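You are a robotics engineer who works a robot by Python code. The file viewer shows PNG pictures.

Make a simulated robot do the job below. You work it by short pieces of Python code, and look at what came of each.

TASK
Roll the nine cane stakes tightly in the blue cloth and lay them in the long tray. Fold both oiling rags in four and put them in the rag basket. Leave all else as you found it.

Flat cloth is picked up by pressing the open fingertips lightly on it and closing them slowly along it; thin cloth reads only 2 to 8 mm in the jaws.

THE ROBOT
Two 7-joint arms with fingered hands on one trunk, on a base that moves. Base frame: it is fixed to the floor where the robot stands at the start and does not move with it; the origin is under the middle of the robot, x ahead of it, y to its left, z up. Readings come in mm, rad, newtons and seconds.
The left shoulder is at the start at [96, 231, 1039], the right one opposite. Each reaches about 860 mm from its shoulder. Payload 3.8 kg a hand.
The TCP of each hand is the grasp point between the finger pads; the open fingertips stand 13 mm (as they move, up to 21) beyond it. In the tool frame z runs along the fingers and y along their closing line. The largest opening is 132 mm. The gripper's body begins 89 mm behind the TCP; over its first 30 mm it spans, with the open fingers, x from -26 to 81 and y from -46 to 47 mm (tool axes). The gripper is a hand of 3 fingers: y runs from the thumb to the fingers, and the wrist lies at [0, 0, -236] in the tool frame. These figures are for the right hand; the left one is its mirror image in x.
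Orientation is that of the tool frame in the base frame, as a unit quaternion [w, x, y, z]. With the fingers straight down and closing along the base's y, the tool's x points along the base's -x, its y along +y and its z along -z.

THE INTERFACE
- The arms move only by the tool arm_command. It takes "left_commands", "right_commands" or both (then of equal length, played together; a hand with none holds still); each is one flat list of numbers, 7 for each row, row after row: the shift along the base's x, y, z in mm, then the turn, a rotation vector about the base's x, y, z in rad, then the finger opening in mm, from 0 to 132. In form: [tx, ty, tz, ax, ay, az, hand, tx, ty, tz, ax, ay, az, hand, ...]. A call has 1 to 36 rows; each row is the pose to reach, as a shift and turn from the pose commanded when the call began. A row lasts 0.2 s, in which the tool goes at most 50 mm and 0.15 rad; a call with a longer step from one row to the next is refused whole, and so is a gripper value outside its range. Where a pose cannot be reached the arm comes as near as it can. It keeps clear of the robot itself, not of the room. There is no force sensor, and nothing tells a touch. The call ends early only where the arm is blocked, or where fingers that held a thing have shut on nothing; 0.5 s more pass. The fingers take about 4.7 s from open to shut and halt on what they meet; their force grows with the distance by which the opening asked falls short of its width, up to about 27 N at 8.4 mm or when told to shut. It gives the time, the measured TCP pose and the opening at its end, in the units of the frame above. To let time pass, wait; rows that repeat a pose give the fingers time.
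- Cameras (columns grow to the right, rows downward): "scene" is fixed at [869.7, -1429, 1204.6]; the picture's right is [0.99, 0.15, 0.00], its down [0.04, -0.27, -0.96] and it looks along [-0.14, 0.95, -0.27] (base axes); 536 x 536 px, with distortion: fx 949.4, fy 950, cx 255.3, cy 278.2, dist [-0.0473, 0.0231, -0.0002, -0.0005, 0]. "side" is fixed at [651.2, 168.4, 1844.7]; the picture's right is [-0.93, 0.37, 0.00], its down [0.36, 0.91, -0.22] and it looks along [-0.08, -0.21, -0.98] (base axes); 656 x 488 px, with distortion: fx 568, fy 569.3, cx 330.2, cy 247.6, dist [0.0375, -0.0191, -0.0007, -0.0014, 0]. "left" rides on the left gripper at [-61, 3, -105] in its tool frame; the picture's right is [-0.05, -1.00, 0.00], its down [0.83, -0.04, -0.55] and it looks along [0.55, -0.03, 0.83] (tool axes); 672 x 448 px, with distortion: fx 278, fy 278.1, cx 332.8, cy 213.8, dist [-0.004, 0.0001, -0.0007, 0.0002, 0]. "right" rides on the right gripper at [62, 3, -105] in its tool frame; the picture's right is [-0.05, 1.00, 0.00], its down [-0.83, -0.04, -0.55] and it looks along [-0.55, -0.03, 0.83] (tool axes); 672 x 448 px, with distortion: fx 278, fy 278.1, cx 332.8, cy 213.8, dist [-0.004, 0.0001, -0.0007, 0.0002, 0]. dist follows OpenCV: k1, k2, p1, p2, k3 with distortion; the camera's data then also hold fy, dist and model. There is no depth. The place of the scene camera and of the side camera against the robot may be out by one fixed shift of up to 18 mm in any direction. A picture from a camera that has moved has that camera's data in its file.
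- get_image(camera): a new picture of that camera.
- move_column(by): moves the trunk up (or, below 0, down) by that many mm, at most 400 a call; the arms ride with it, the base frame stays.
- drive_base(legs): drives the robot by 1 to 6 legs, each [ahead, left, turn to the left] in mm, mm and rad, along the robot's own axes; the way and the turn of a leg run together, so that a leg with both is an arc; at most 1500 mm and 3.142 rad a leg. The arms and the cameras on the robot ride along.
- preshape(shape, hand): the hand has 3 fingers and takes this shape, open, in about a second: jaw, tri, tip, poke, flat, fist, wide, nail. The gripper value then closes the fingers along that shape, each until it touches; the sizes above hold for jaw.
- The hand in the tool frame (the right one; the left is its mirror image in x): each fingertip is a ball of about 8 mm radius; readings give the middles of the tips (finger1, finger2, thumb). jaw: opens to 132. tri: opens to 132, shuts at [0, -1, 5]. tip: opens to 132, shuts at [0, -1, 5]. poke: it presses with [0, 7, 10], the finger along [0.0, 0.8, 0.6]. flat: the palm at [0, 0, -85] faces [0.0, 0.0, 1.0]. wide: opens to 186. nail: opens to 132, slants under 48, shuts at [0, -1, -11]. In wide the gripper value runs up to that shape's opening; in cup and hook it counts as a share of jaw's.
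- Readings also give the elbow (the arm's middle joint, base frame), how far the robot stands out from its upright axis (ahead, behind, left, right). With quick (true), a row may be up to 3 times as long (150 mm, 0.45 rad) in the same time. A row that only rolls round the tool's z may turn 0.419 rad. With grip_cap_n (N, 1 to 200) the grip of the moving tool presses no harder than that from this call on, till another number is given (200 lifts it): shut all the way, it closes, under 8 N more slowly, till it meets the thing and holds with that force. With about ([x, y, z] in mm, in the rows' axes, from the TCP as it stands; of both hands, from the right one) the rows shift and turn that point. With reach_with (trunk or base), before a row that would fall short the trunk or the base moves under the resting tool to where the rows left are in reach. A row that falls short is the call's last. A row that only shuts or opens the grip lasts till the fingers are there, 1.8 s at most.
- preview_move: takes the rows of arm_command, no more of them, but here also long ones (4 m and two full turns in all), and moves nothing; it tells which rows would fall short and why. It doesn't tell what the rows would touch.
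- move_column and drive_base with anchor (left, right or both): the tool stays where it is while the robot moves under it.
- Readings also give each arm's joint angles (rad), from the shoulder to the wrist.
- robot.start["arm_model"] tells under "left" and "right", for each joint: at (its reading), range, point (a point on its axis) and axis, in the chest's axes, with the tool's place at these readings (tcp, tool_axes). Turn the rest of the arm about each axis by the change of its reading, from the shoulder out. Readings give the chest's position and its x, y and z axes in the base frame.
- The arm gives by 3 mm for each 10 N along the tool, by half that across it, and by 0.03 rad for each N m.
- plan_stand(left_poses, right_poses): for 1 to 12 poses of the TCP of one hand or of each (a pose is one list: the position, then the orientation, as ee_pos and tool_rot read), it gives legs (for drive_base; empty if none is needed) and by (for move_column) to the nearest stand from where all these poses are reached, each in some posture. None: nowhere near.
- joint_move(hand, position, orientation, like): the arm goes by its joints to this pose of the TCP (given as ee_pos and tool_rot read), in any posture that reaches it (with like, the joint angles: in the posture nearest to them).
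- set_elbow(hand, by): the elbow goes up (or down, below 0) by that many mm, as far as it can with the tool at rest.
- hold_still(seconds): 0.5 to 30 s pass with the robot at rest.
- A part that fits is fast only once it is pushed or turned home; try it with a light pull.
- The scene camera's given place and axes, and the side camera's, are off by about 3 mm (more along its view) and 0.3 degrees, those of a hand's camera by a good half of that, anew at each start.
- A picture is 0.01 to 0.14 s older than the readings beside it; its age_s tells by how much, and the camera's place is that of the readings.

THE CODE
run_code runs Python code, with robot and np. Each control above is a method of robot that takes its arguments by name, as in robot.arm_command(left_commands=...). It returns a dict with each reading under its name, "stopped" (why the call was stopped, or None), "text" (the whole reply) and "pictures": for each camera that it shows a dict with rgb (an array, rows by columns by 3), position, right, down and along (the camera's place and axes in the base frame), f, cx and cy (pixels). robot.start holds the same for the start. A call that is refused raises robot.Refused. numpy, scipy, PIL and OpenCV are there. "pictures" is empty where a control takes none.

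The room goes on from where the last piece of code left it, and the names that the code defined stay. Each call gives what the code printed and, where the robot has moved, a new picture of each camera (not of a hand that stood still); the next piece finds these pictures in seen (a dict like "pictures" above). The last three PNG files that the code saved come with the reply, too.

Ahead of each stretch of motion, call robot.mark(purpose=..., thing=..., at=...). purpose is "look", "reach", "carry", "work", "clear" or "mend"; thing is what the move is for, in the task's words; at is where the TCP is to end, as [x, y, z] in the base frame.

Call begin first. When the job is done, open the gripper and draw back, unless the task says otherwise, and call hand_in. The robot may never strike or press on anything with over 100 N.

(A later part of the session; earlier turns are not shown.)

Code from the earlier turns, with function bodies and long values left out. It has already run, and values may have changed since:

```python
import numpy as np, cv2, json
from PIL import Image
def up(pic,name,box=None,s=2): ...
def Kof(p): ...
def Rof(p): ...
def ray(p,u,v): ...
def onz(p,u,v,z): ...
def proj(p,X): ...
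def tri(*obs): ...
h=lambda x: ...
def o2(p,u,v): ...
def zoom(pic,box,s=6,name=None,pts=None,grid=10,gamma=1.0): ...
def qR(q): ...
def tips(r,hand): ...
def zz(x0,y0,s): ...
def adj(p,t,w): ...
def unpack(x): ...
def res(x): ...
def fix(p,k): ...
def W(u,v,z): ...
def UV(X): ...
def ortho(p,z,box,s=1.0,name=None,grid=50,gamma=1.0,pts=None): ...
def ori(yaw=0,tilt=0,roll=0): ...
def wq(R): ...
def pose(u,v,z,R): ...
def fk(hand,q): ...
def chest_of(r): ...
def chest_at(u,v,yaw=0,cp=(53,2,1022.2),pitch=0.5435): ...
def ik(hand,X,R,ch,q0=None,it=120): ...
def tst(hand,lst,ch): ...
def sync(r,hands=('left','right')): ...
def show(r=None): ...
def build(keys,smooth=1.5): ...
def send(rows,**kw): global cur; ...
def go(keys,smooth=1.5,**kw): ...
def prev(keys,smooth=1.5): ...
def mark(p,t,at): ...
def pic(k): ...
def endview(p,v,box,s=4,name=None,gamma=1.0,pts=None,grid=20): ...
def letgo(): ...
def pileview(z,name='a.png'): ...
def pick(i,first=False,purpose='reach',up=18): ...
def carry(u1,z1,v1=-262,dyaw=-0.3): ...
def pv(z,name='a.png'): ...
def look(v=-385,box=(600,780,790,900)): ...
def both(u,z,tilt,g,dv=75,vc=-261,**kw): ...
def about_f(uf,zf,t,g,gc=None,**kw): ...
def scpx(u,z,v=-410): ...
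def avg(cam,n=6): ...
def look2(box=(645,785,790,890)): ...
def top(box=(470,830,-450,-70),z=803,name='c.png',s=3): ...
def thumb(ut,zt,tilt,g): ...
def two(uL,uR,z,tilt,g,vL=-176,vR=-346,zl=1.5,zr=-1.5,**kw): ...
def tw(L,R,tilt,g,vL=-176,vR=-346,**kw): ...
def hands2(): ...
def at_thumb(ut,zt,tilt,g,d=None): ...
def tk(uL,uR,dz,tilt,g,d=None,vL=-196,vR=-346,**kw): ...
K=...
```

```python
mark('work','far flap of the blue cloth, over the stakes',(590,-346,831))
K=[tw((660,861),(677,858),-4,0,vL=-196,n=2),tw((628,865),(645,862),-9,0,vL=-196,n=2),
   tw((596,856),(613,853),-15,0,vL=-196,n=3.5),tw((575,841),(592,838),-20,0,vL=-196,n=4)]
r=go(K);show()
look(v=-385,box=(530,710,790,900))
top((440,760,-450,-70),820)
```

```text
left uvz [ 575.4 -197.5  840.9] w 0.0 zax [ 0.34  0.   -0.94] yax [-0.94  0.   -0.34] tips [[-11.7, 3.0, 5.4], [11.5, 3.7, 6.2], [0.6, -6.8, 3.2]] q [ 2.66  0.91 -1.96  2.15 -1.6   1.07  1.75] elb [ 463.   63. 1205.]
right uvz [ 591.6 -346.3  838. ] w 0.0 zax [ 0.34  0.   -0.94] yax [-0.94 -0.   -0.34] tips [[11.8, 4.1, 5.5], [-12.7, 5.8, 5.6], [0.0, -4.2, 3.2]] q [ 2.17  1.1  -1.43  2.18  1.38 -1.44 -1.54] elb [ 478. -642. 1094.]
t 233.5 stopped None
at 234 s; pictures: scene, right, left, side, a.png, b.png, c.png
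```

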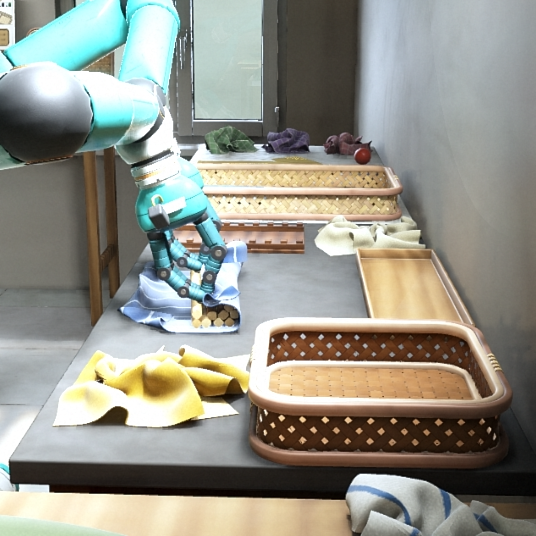

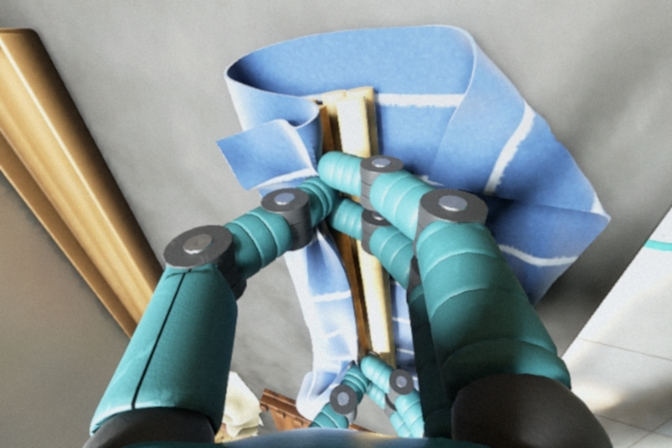

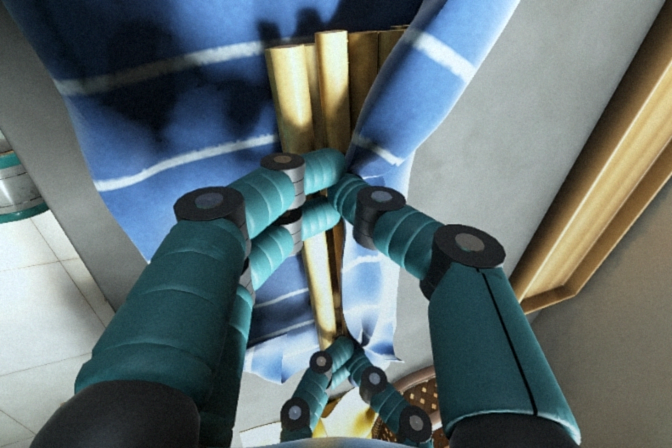

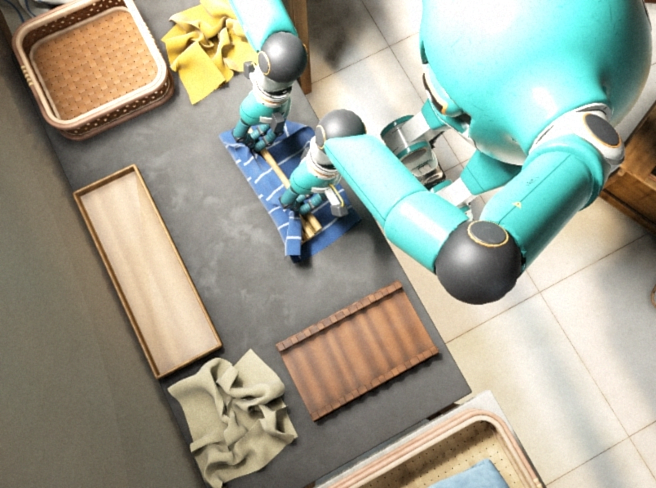

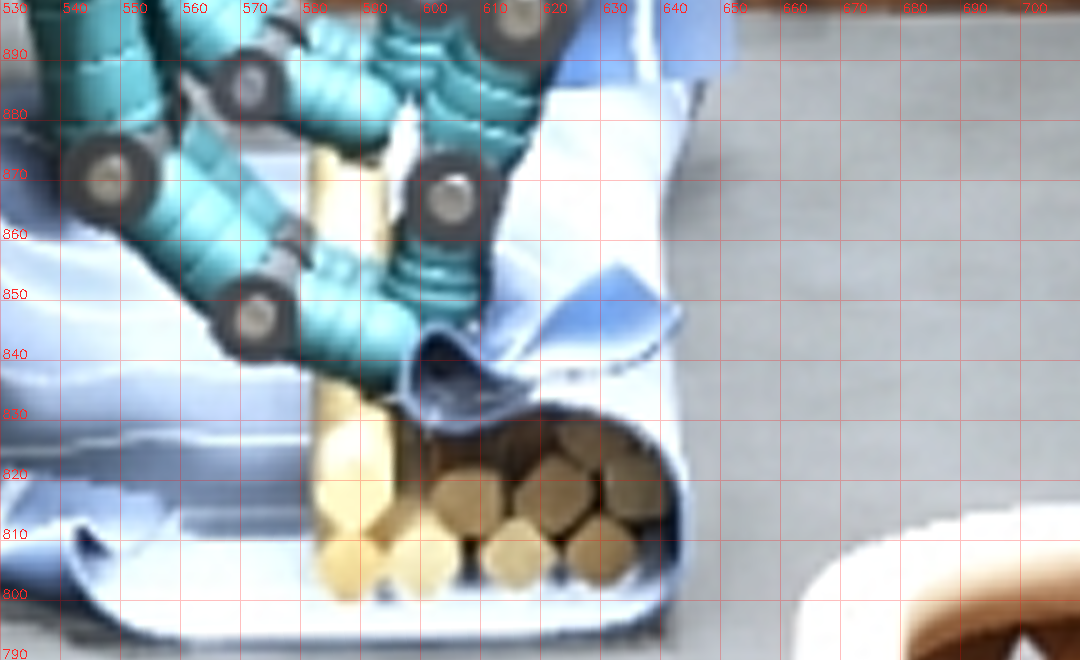

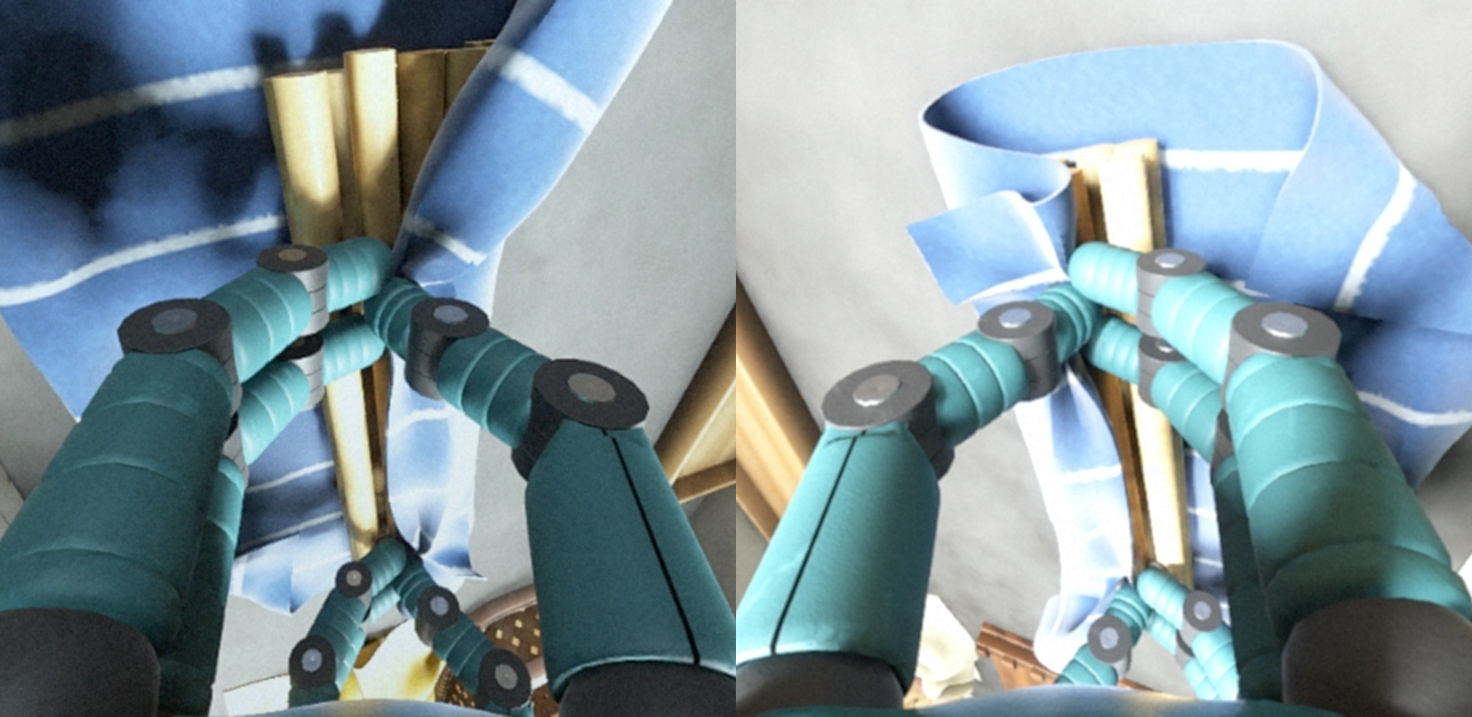

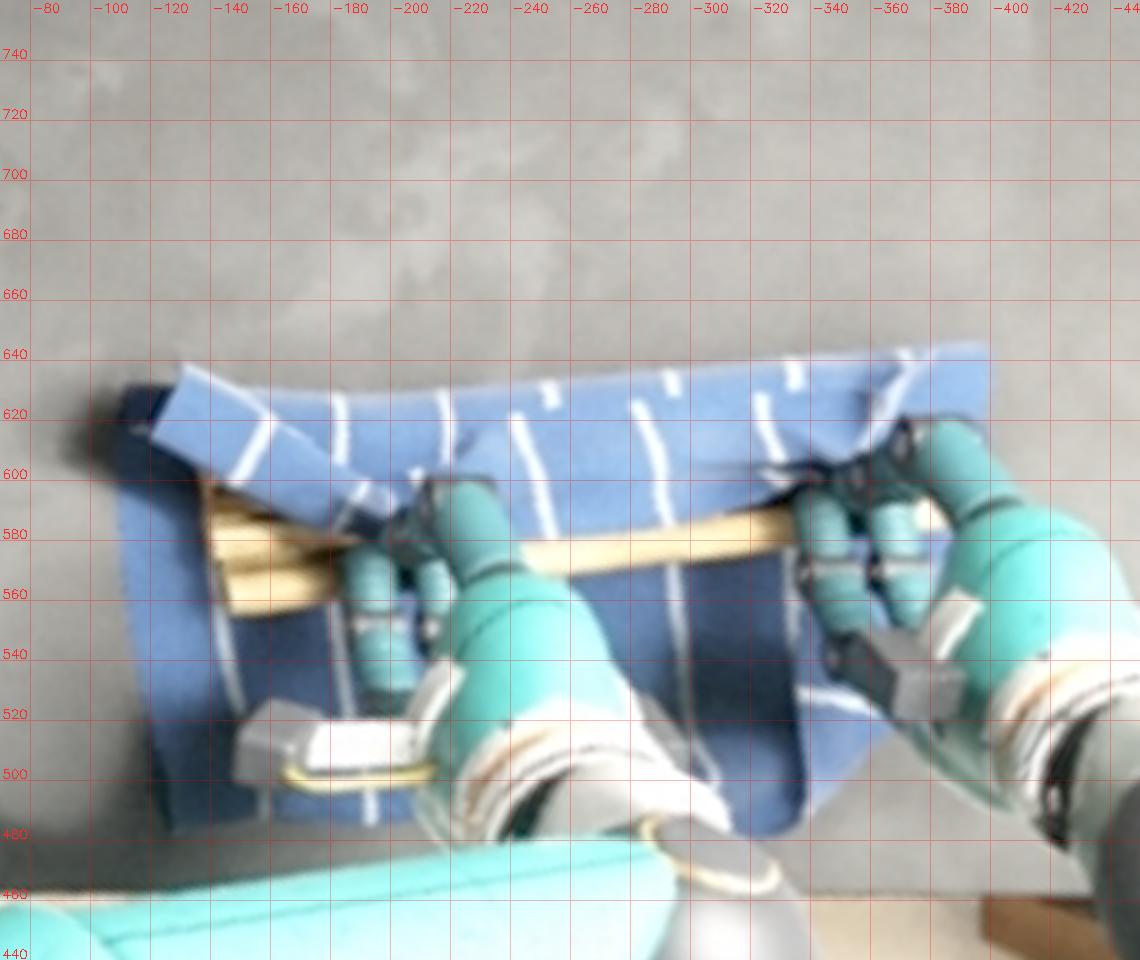

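```python
mark('mend','far flap of the blue cloth, laid out flat',(700,-346,860))
K=[tw((590,866),(607,863),-18,0,vL=-196,n=2),tw((630,882),(645,879),-20,0,vL=-196,n=2),
   tw((668,877),(680,874),-24,0,vL=-196,n=2),tw((694,862),(703,859),-28,0,vL=-196,n=2.5)]
r=go(K);show()
look(v=-370,box=(570,770,790,900))
top((440,790,-450,-70),805)
```

```text
left uvz [ 694.3 -196.6  862. ] w 0.0 zax [ 0.47  0.   -0.88] yax [-0.88 -0.   -0.47] tips [[-11.7, 3.0, 5.4], [11.5, 3.7, 6.2], [0.6, -6.8, 3.2]] q [ 2.59  0.87 -1.97  1.83 -1.66  1.03  1.53] elb [ 476.   55. 1189.]
right uvz [ 702.5 -345.6  859.4] w 0.0 zax [ 0.47  0.01 -0.88] yax [-0.88 -0.01 -0.47] tips [[11.8, 4.1, 5.5], [-12.7, 5.8, 5.6], [0.0, -4.2, 3.2]] q [ 2.17  1.04 -1.44  1.88  1.26 -1.36 -1.76] elb [ 487. -626. 1092.]
t 236.3 stopped None
at 236 s; pictures: scene, right, left, side, a.png, b.png, c.png
```

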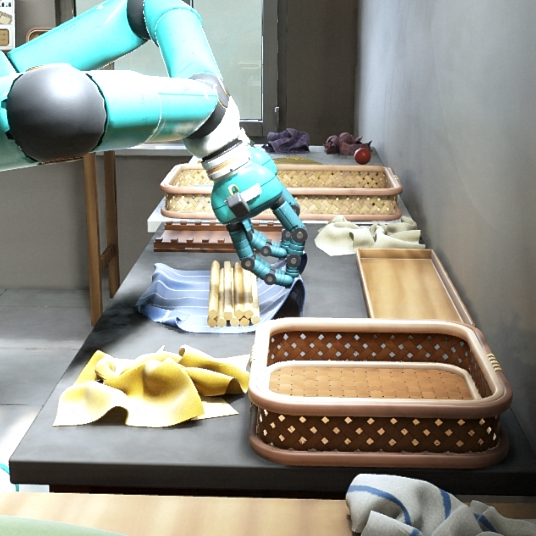

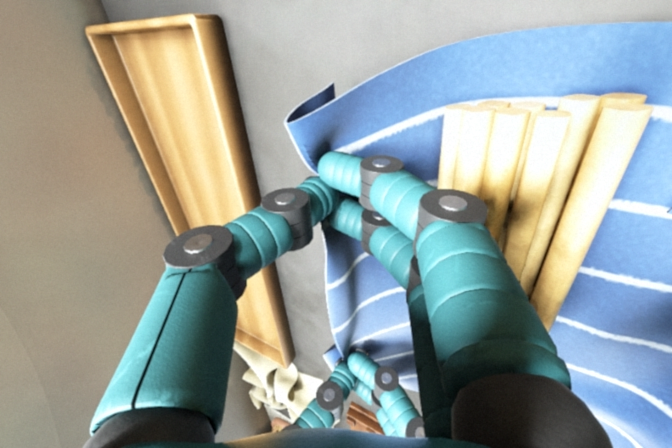

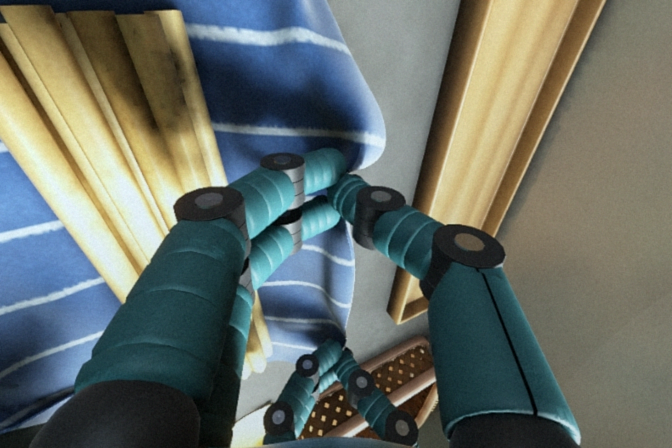

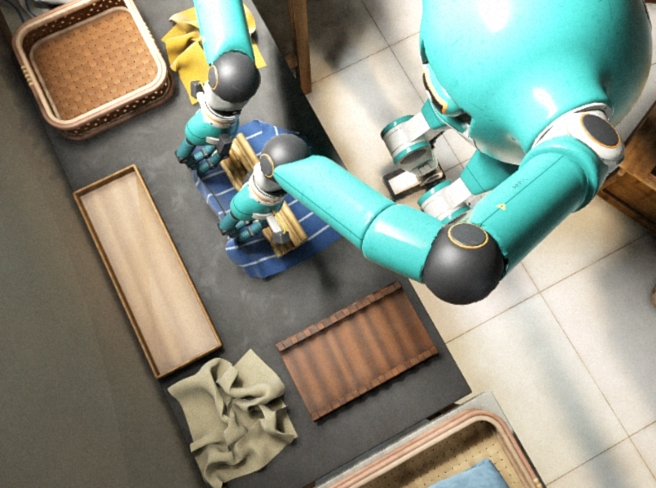

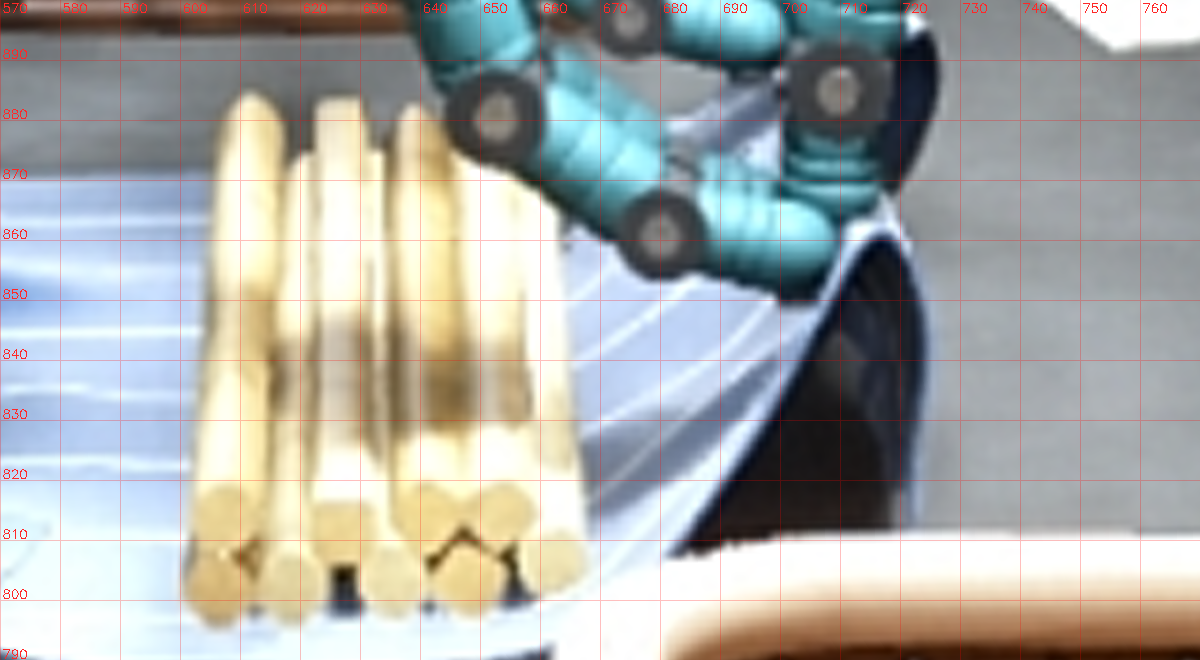

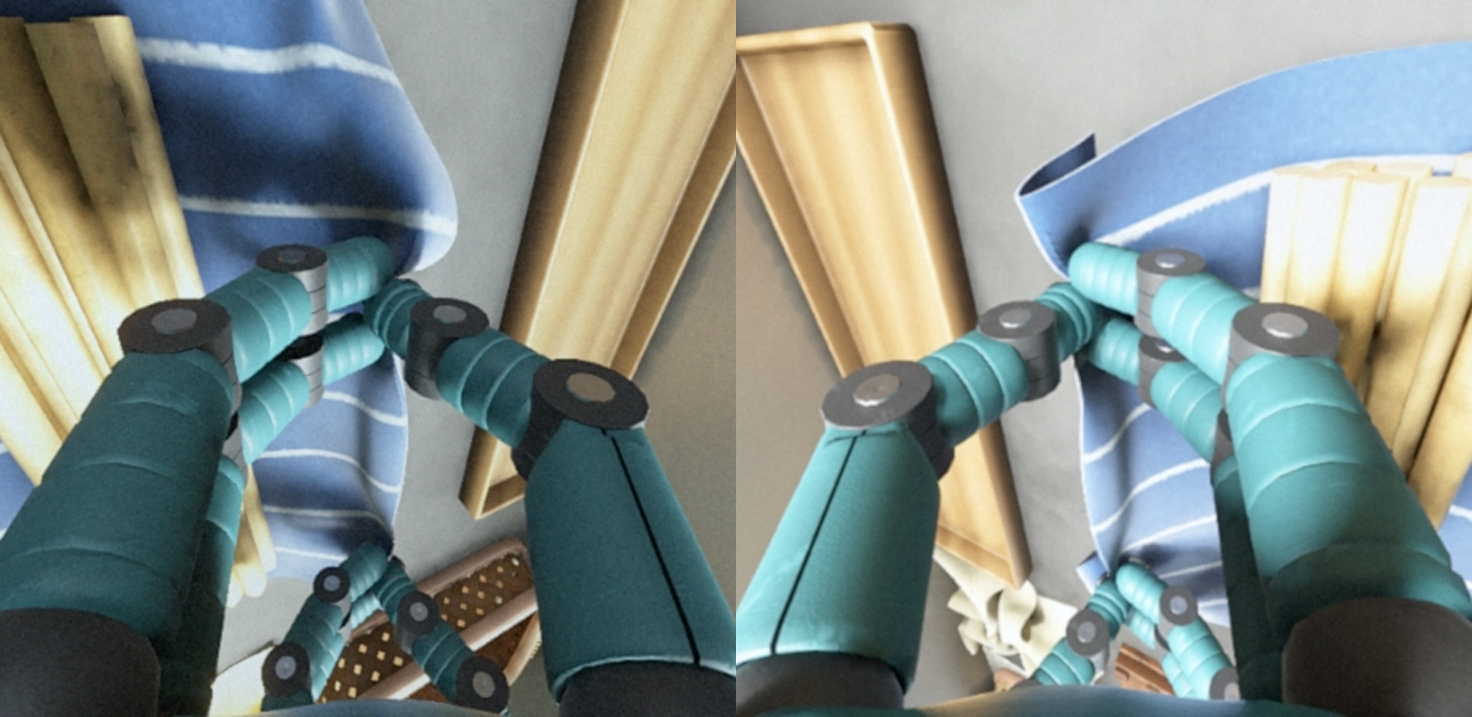

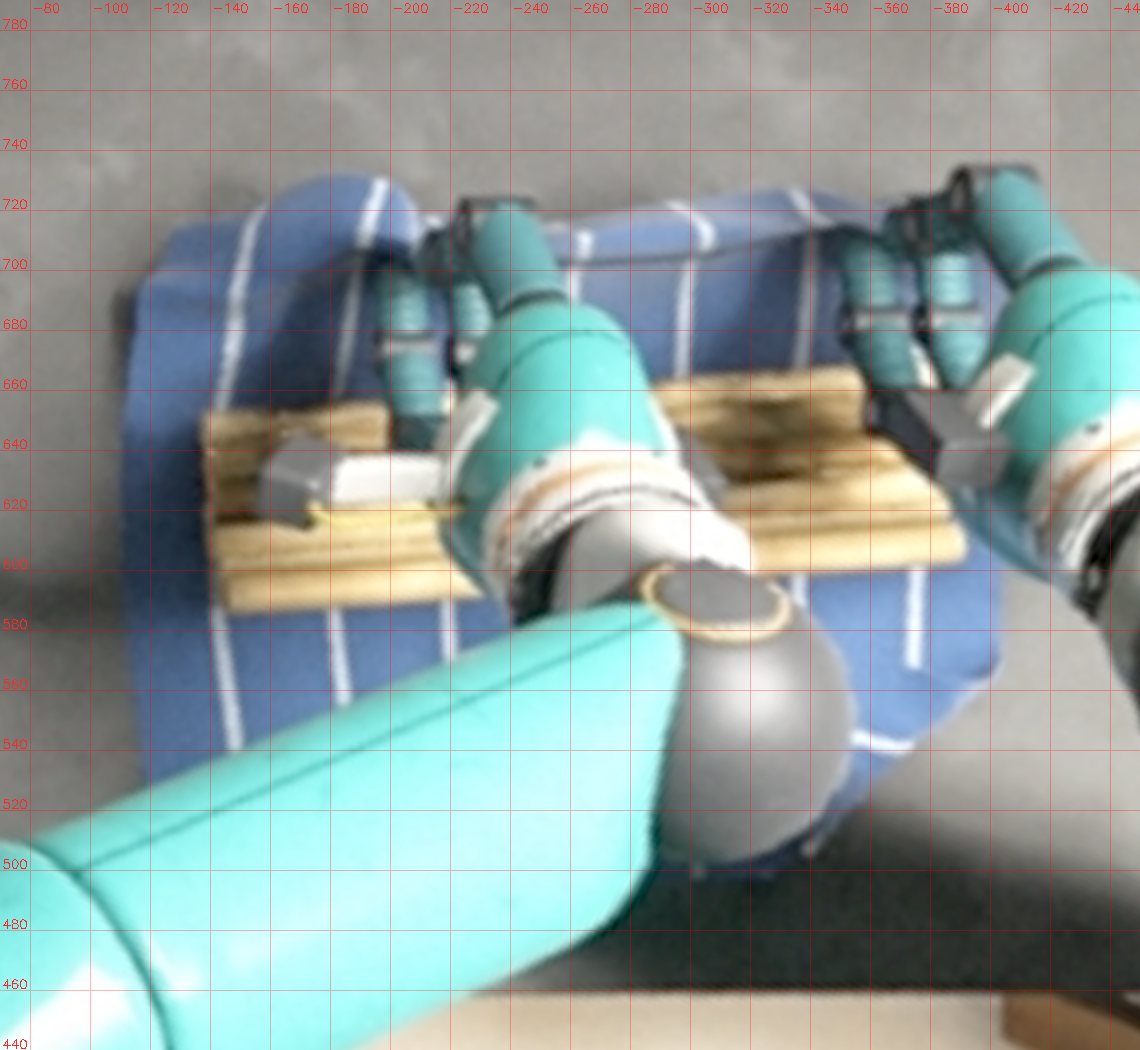

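```python
K=[tw((705,850),(714,847),-18,0,vL=-196,n=2),tw((692,842),(701,839),-8,0,vL=-196,n=2),
   tw((670,830),(679,827),7,0,vL=-196,n=3),tw((676,829),(685,826),8,14,vL=-196,n=3),
   tw((690,846),(699,843),8,18,vL=-190,n=2)]
r=go(K);show()
pl,pr=hands2()
a=ortho(pr,803,(630,770,-420,-270),4,grid=10,gamma=1.3)
b=ortho(pl,803,(630,770,-250,-100),4,grid=10,gamma=0.7)
Image.fromarray(np.hstack([b,a])).save('a.png')
top((440,790,-450,-70),803)
```

```text
left uvz [ 690.  -190.7  846.3] w 18.0 zax [-0.14 -0.   -0.99] yax [-0.99  0.    0.14] tips [[-12.1, 17.1, 5.6], [11.5, 16.7, 4.5], [-0.3, -18.0, 4.2]] q [ 2.37  0.7  -1.79  1.15 -1.02  1.48  0.83] elb [ 510.   14. 1124.]
right uvz [ 698.7 -345.8  843.4] w 18.0 zax [-0.14  0.   -0.99] yax [-0.99 -0.    0.14] tips [[12.7, 16.6, 4.7], [-11.6, 17.3, 5.0], [-0.2, -17.8, 4.1]] q [ 2.14  0.78 -1.39  1.17  1.81 -1.67 -2.27] elb [ 517. -553. 1070.]
t 239.5 stopped None
at 240 s; pictures: scene, right, left, side, b.png, a.png, c.png
```

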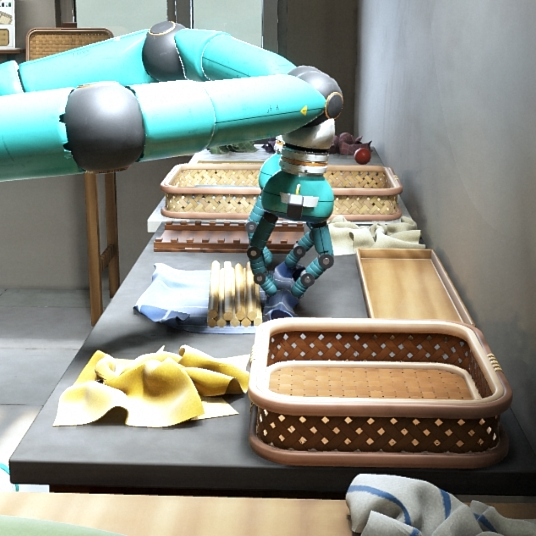

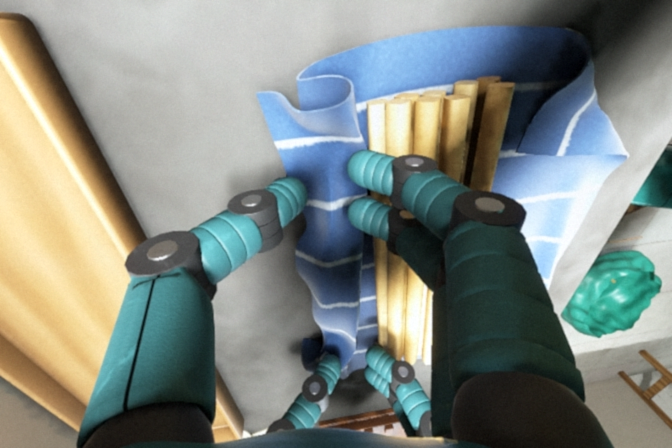

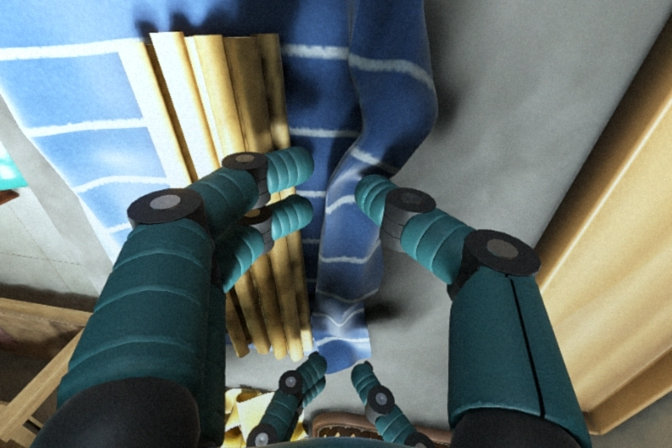

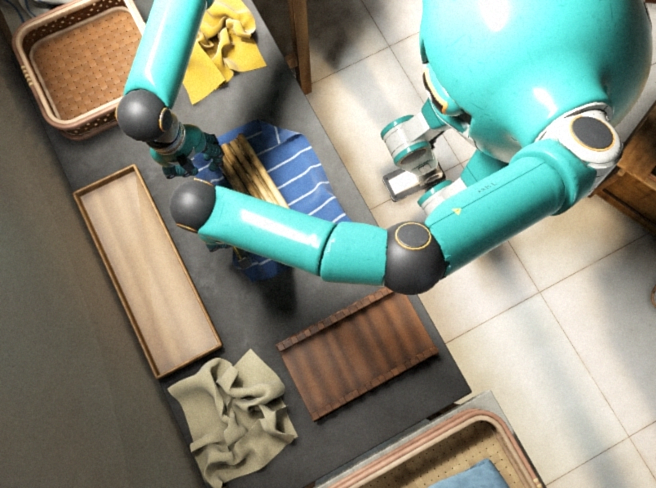

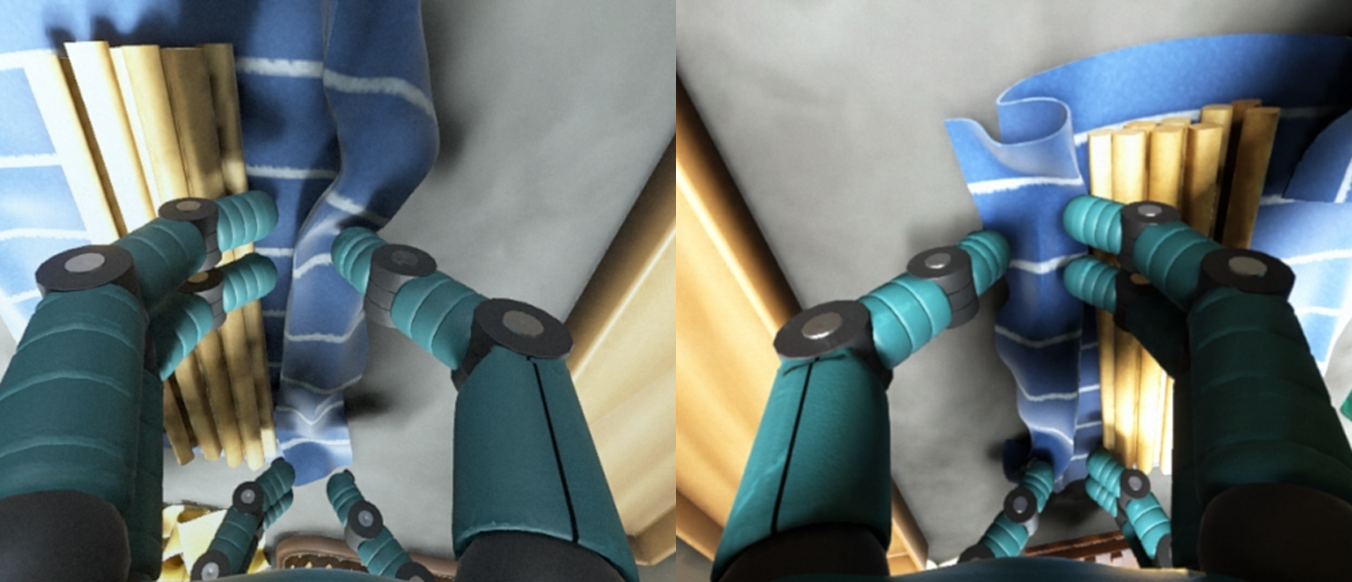

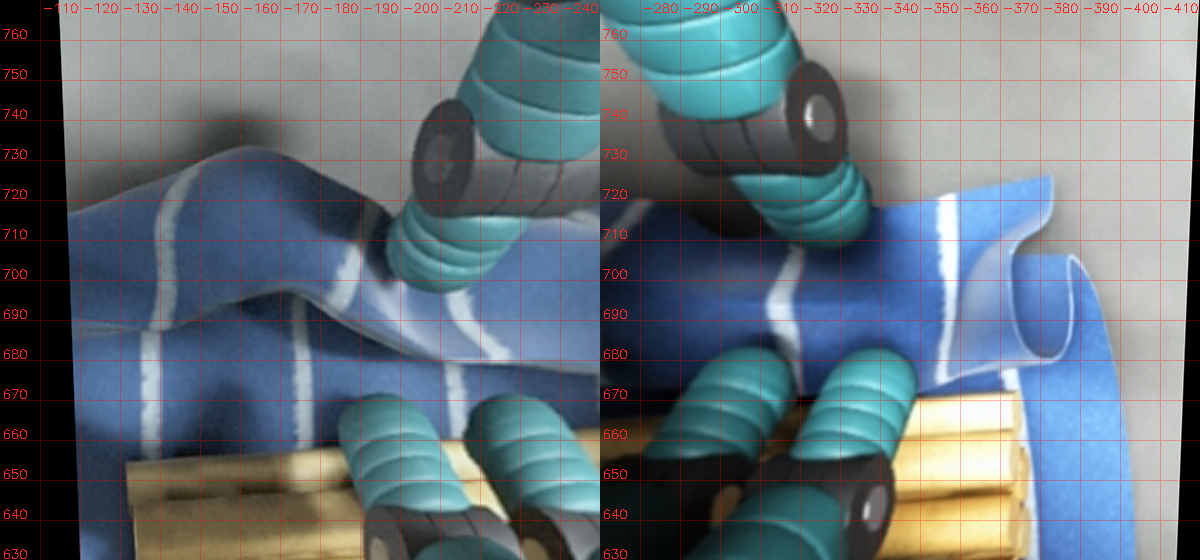

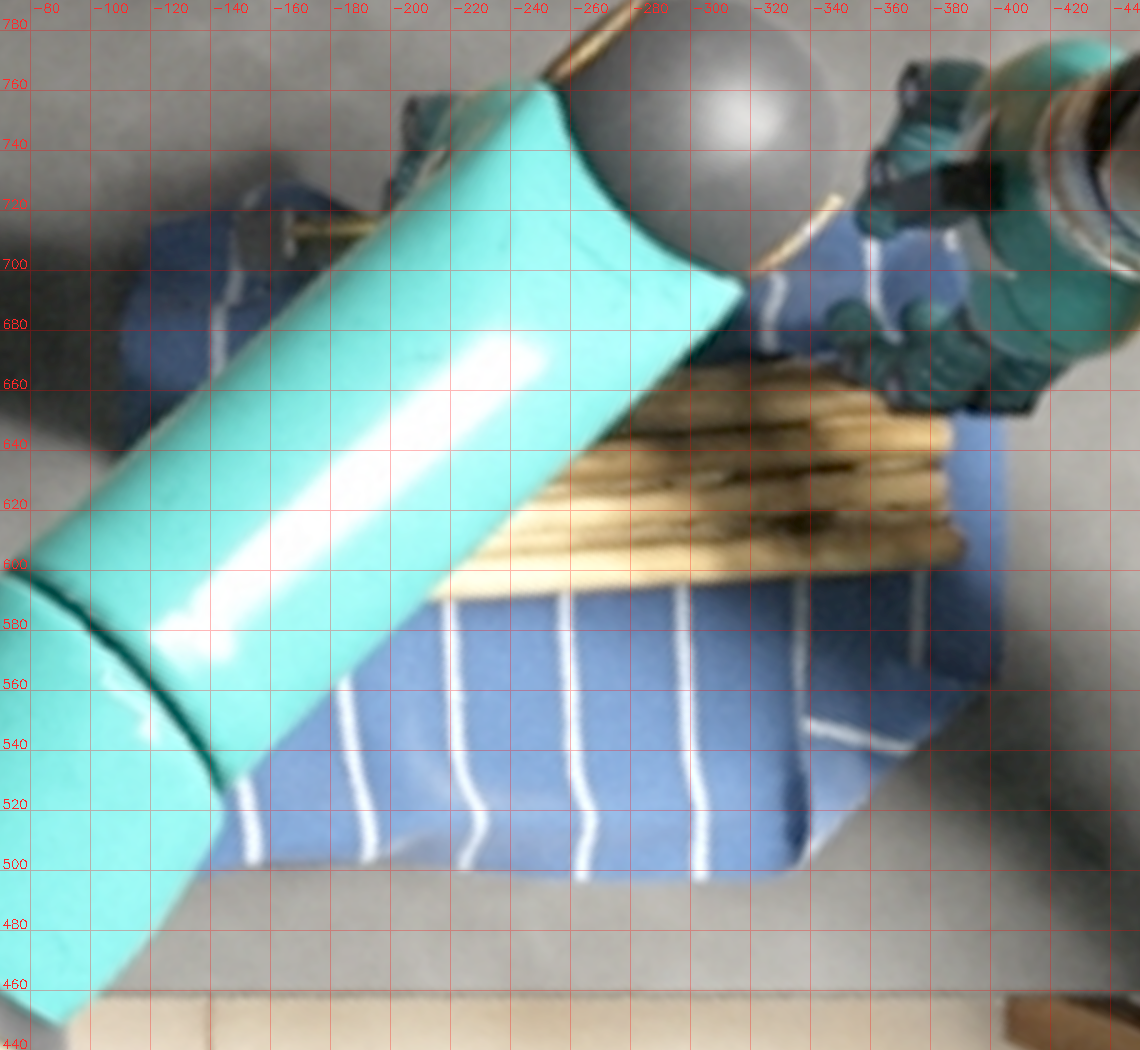

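```python
a=ortho(pr,801,(640,760,-400,-110),4,grid=10,gamma=1.1)
b=ortho(pl,801,(640,760,-400,-110),4,grid=10,gamma=0.7)
Image.fromarray(np.vstack([a,b])).save('a.png')
endview(avg('scene'),-385,(640,760,800,900),9,'b.png',grid=10,gamma=0.9)
```

```text
at 240 s; pictures: a.png, b.png
```

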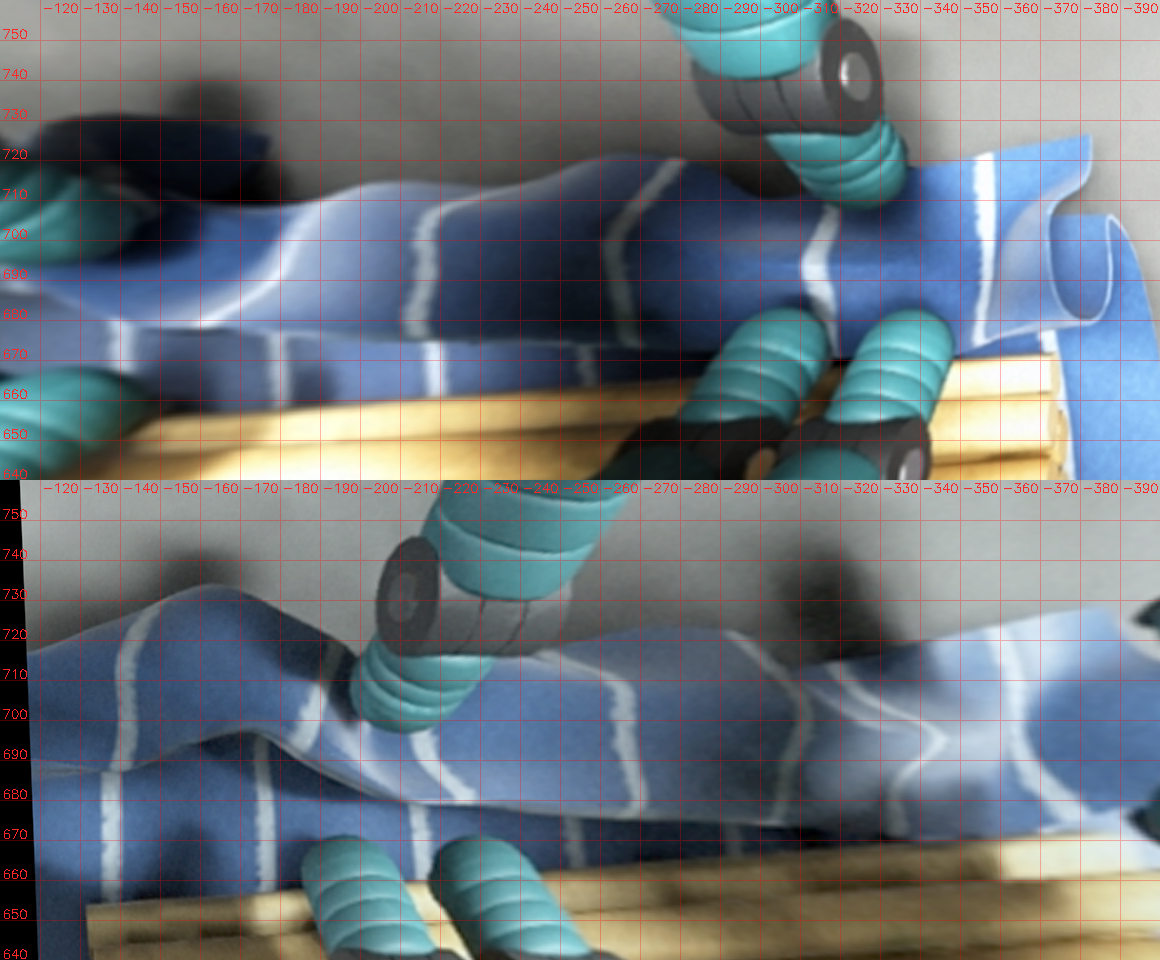

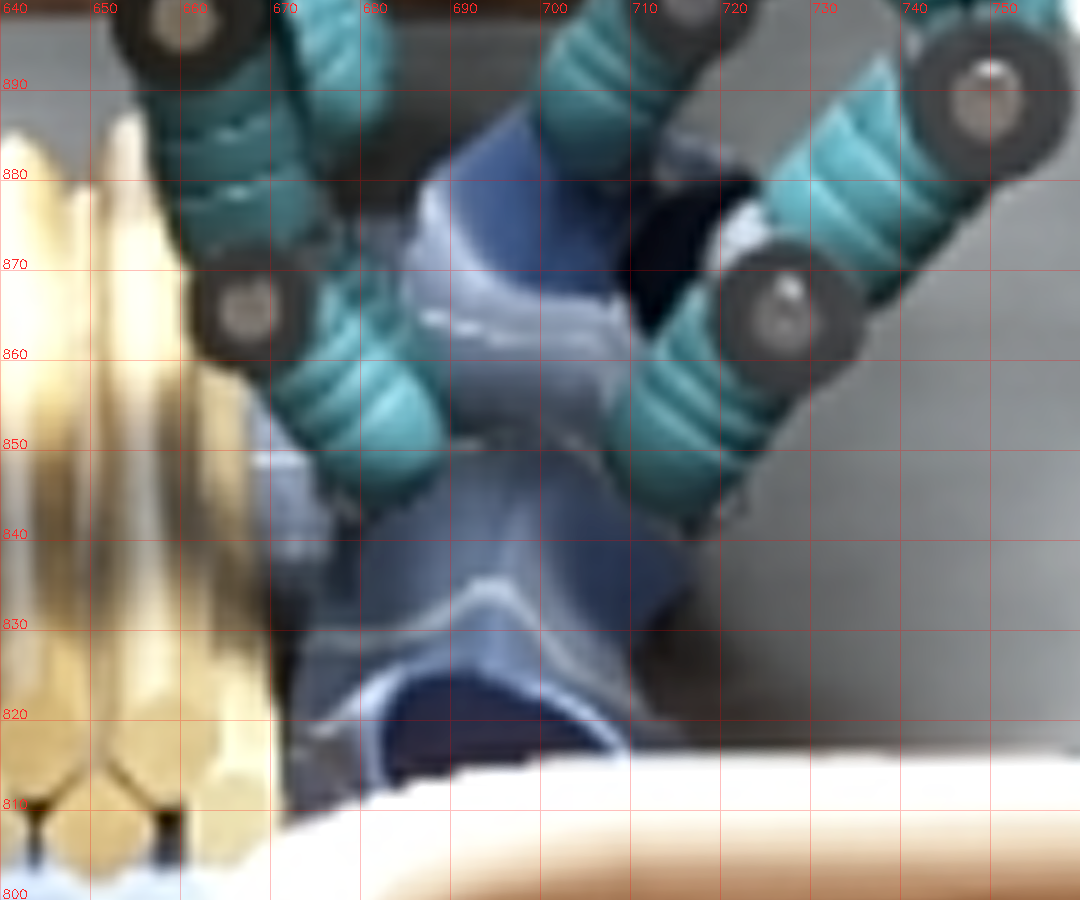

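```python
def Rth(ut,v,zt,tilt,g,d=None):
    u,z=at_thumb(ut,zt,tilt,g,d);return ((u,v,z),ori(90,tilt),g)
mark('mend','far flap of the blue cloth, drawn flat',(745,-364,812))
K=[dict(R=Rth(719,-364,828,12,18),n=1.5),dict(R=Rth(717.5,-364,804,12,18),n=3),dict(R=Rth(717.5,-364,804,12,18),n=1),
   dict(R=Rth(772,-364,804,7,18),n=7)]
r=go(K);show()
pl,pr=hands2()
a=ortho(pr,801,(640,800,-400,-110),3.6,grid=10,gamma=1.1)
b=ortho(pl,801,(640,800,-400,-110),3.6,grid=10,gamma=0.7)
Image.fromarray(np.vstack([a,b])).save('a.png')
top((440,820,-450,-70),803)
```

```text
left uvz [ 690.2 -190.6  846.5] w 18.0 zax [-0.14 -0.   -0.99] yax [-0.99  0.01  0.14] tips [[-12.1, 17.1, 5.6], [11.5, 16.7, 4.5], [-0.3, -18.0, 4.2]] q [ 2.38  0.7  -1.81  1.14 -1.    1.46  0.82] elb [ 509.   12. 1127.]
right uvz [ 753.8 -363.4  812.5] w 17.6 zax [-0.12  0.01 -0.99] yax [-0.99 -0.    0.12] tips [[12.7, 16.6, 4.7], [-11.6, 17.3, 5.0], [-0.5, -19.9, 4.8]] q [ 2.12  0.65 -1.43  0.82  1.77 -1.64 -2.52] elb [ 524. -516. 1051.]
t 242.8 stopped None
at 243 s; pictures: scene, right, side, b.png, a.png, c.png
```

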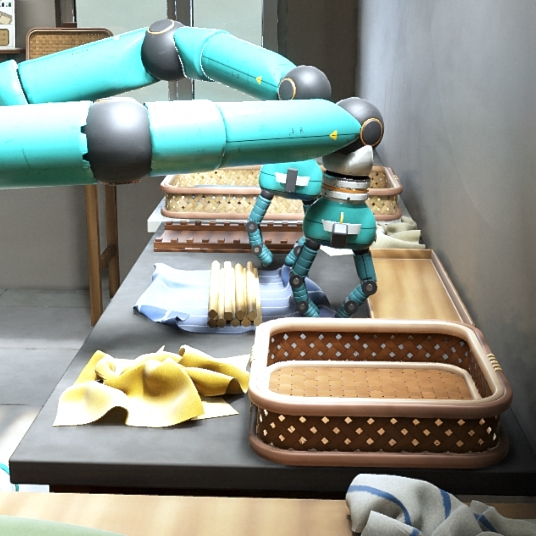

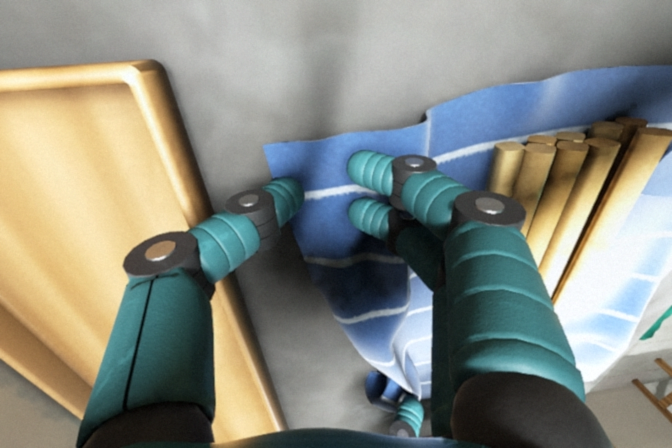

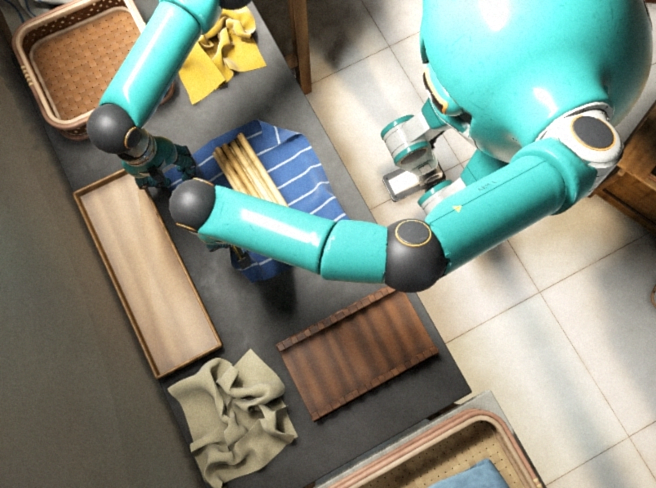

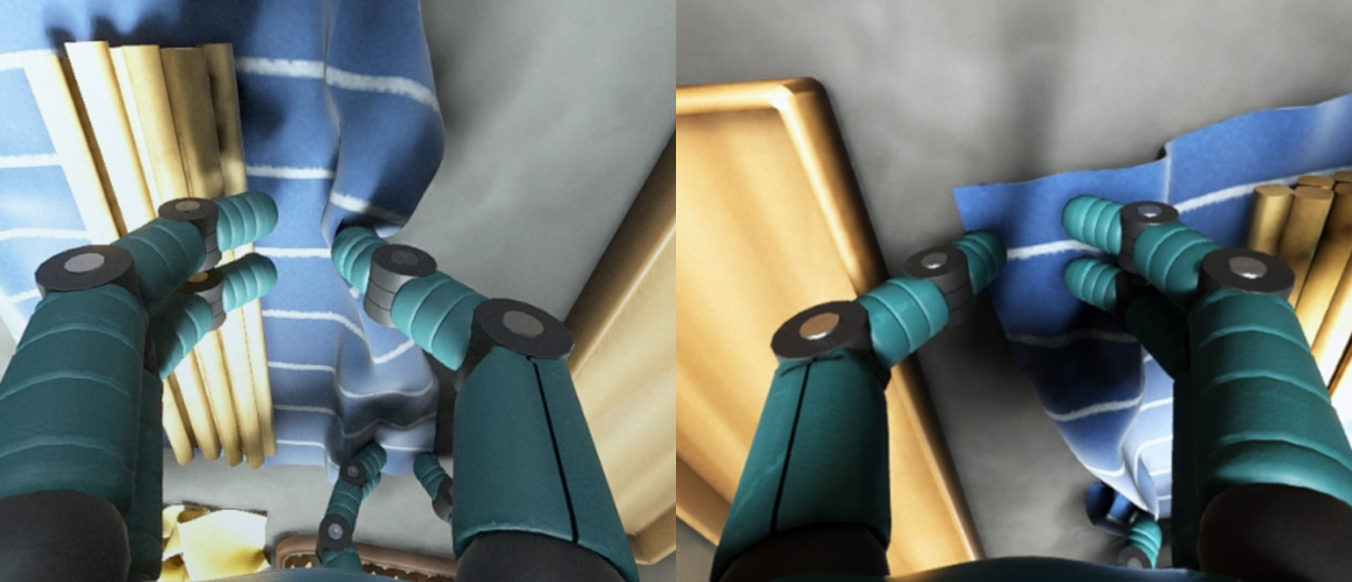

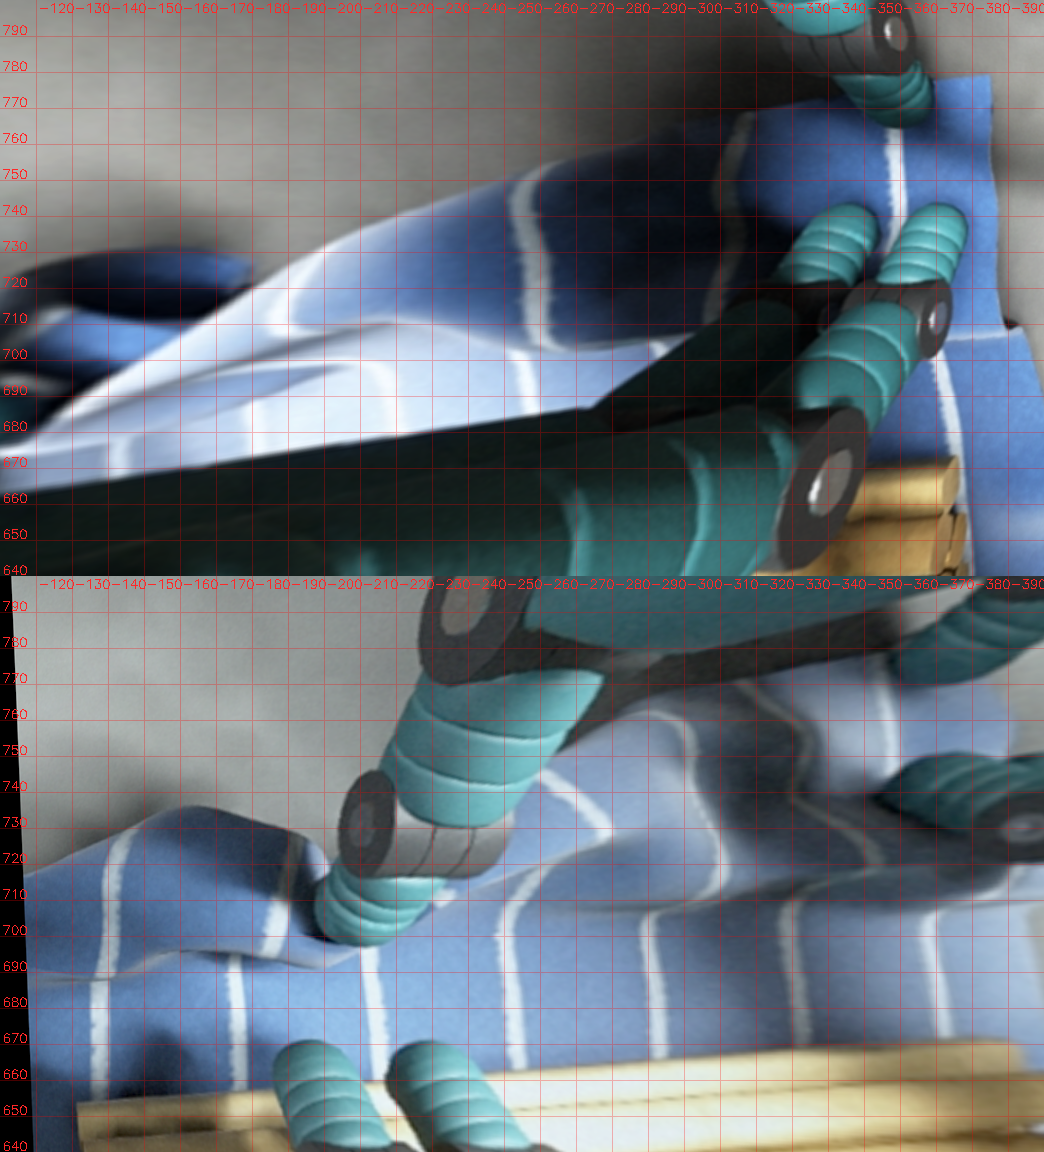

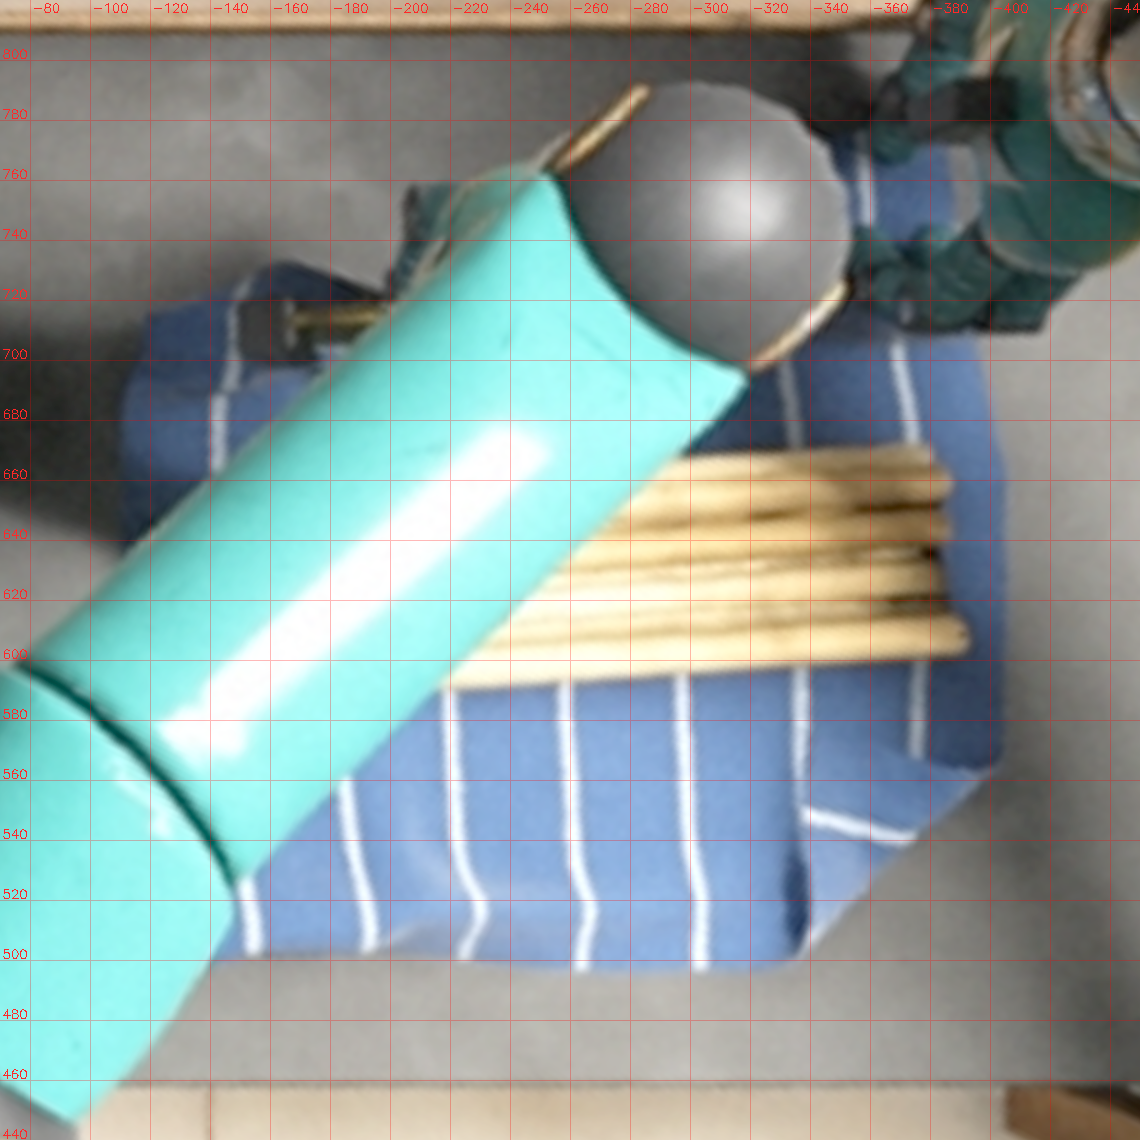

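```python
show()
pl,pr=hands2()
top((440,960,-480,-20),800)
```

```text
left uvz [ 690.2 -190.6  846.5] w 18.0 zax [-0.14 -0.   -0.99] yax [-0.99  0.01  0.14] tips [[-12.1, 17.1, 5.6], [11.5, 16.7, 4.5], [-0.3, -18.0, 4.2]] q [ 2.38  0.7  -1.81  1.14 -1.    1.46  0.82] elb [ 509.   12. 1127.]
right uvz [ 753.8 -363.4  812.5] w 17.6 zax [-0.12  0.01 -0.99] yax [-0.99 -0.    0.12] tips [[12.7, 16.6, 4.7], [-11.6, 17.3, 5.0], [-0.5, -19.9, 4.8]] q [ 2.12  0.65 -1.43  0.82  1.77 -1.64 -2.52] elb [ 524. -516. 1051.]
t 242.8 stopped None
at 243 s; pictures: b.png, c.png
```

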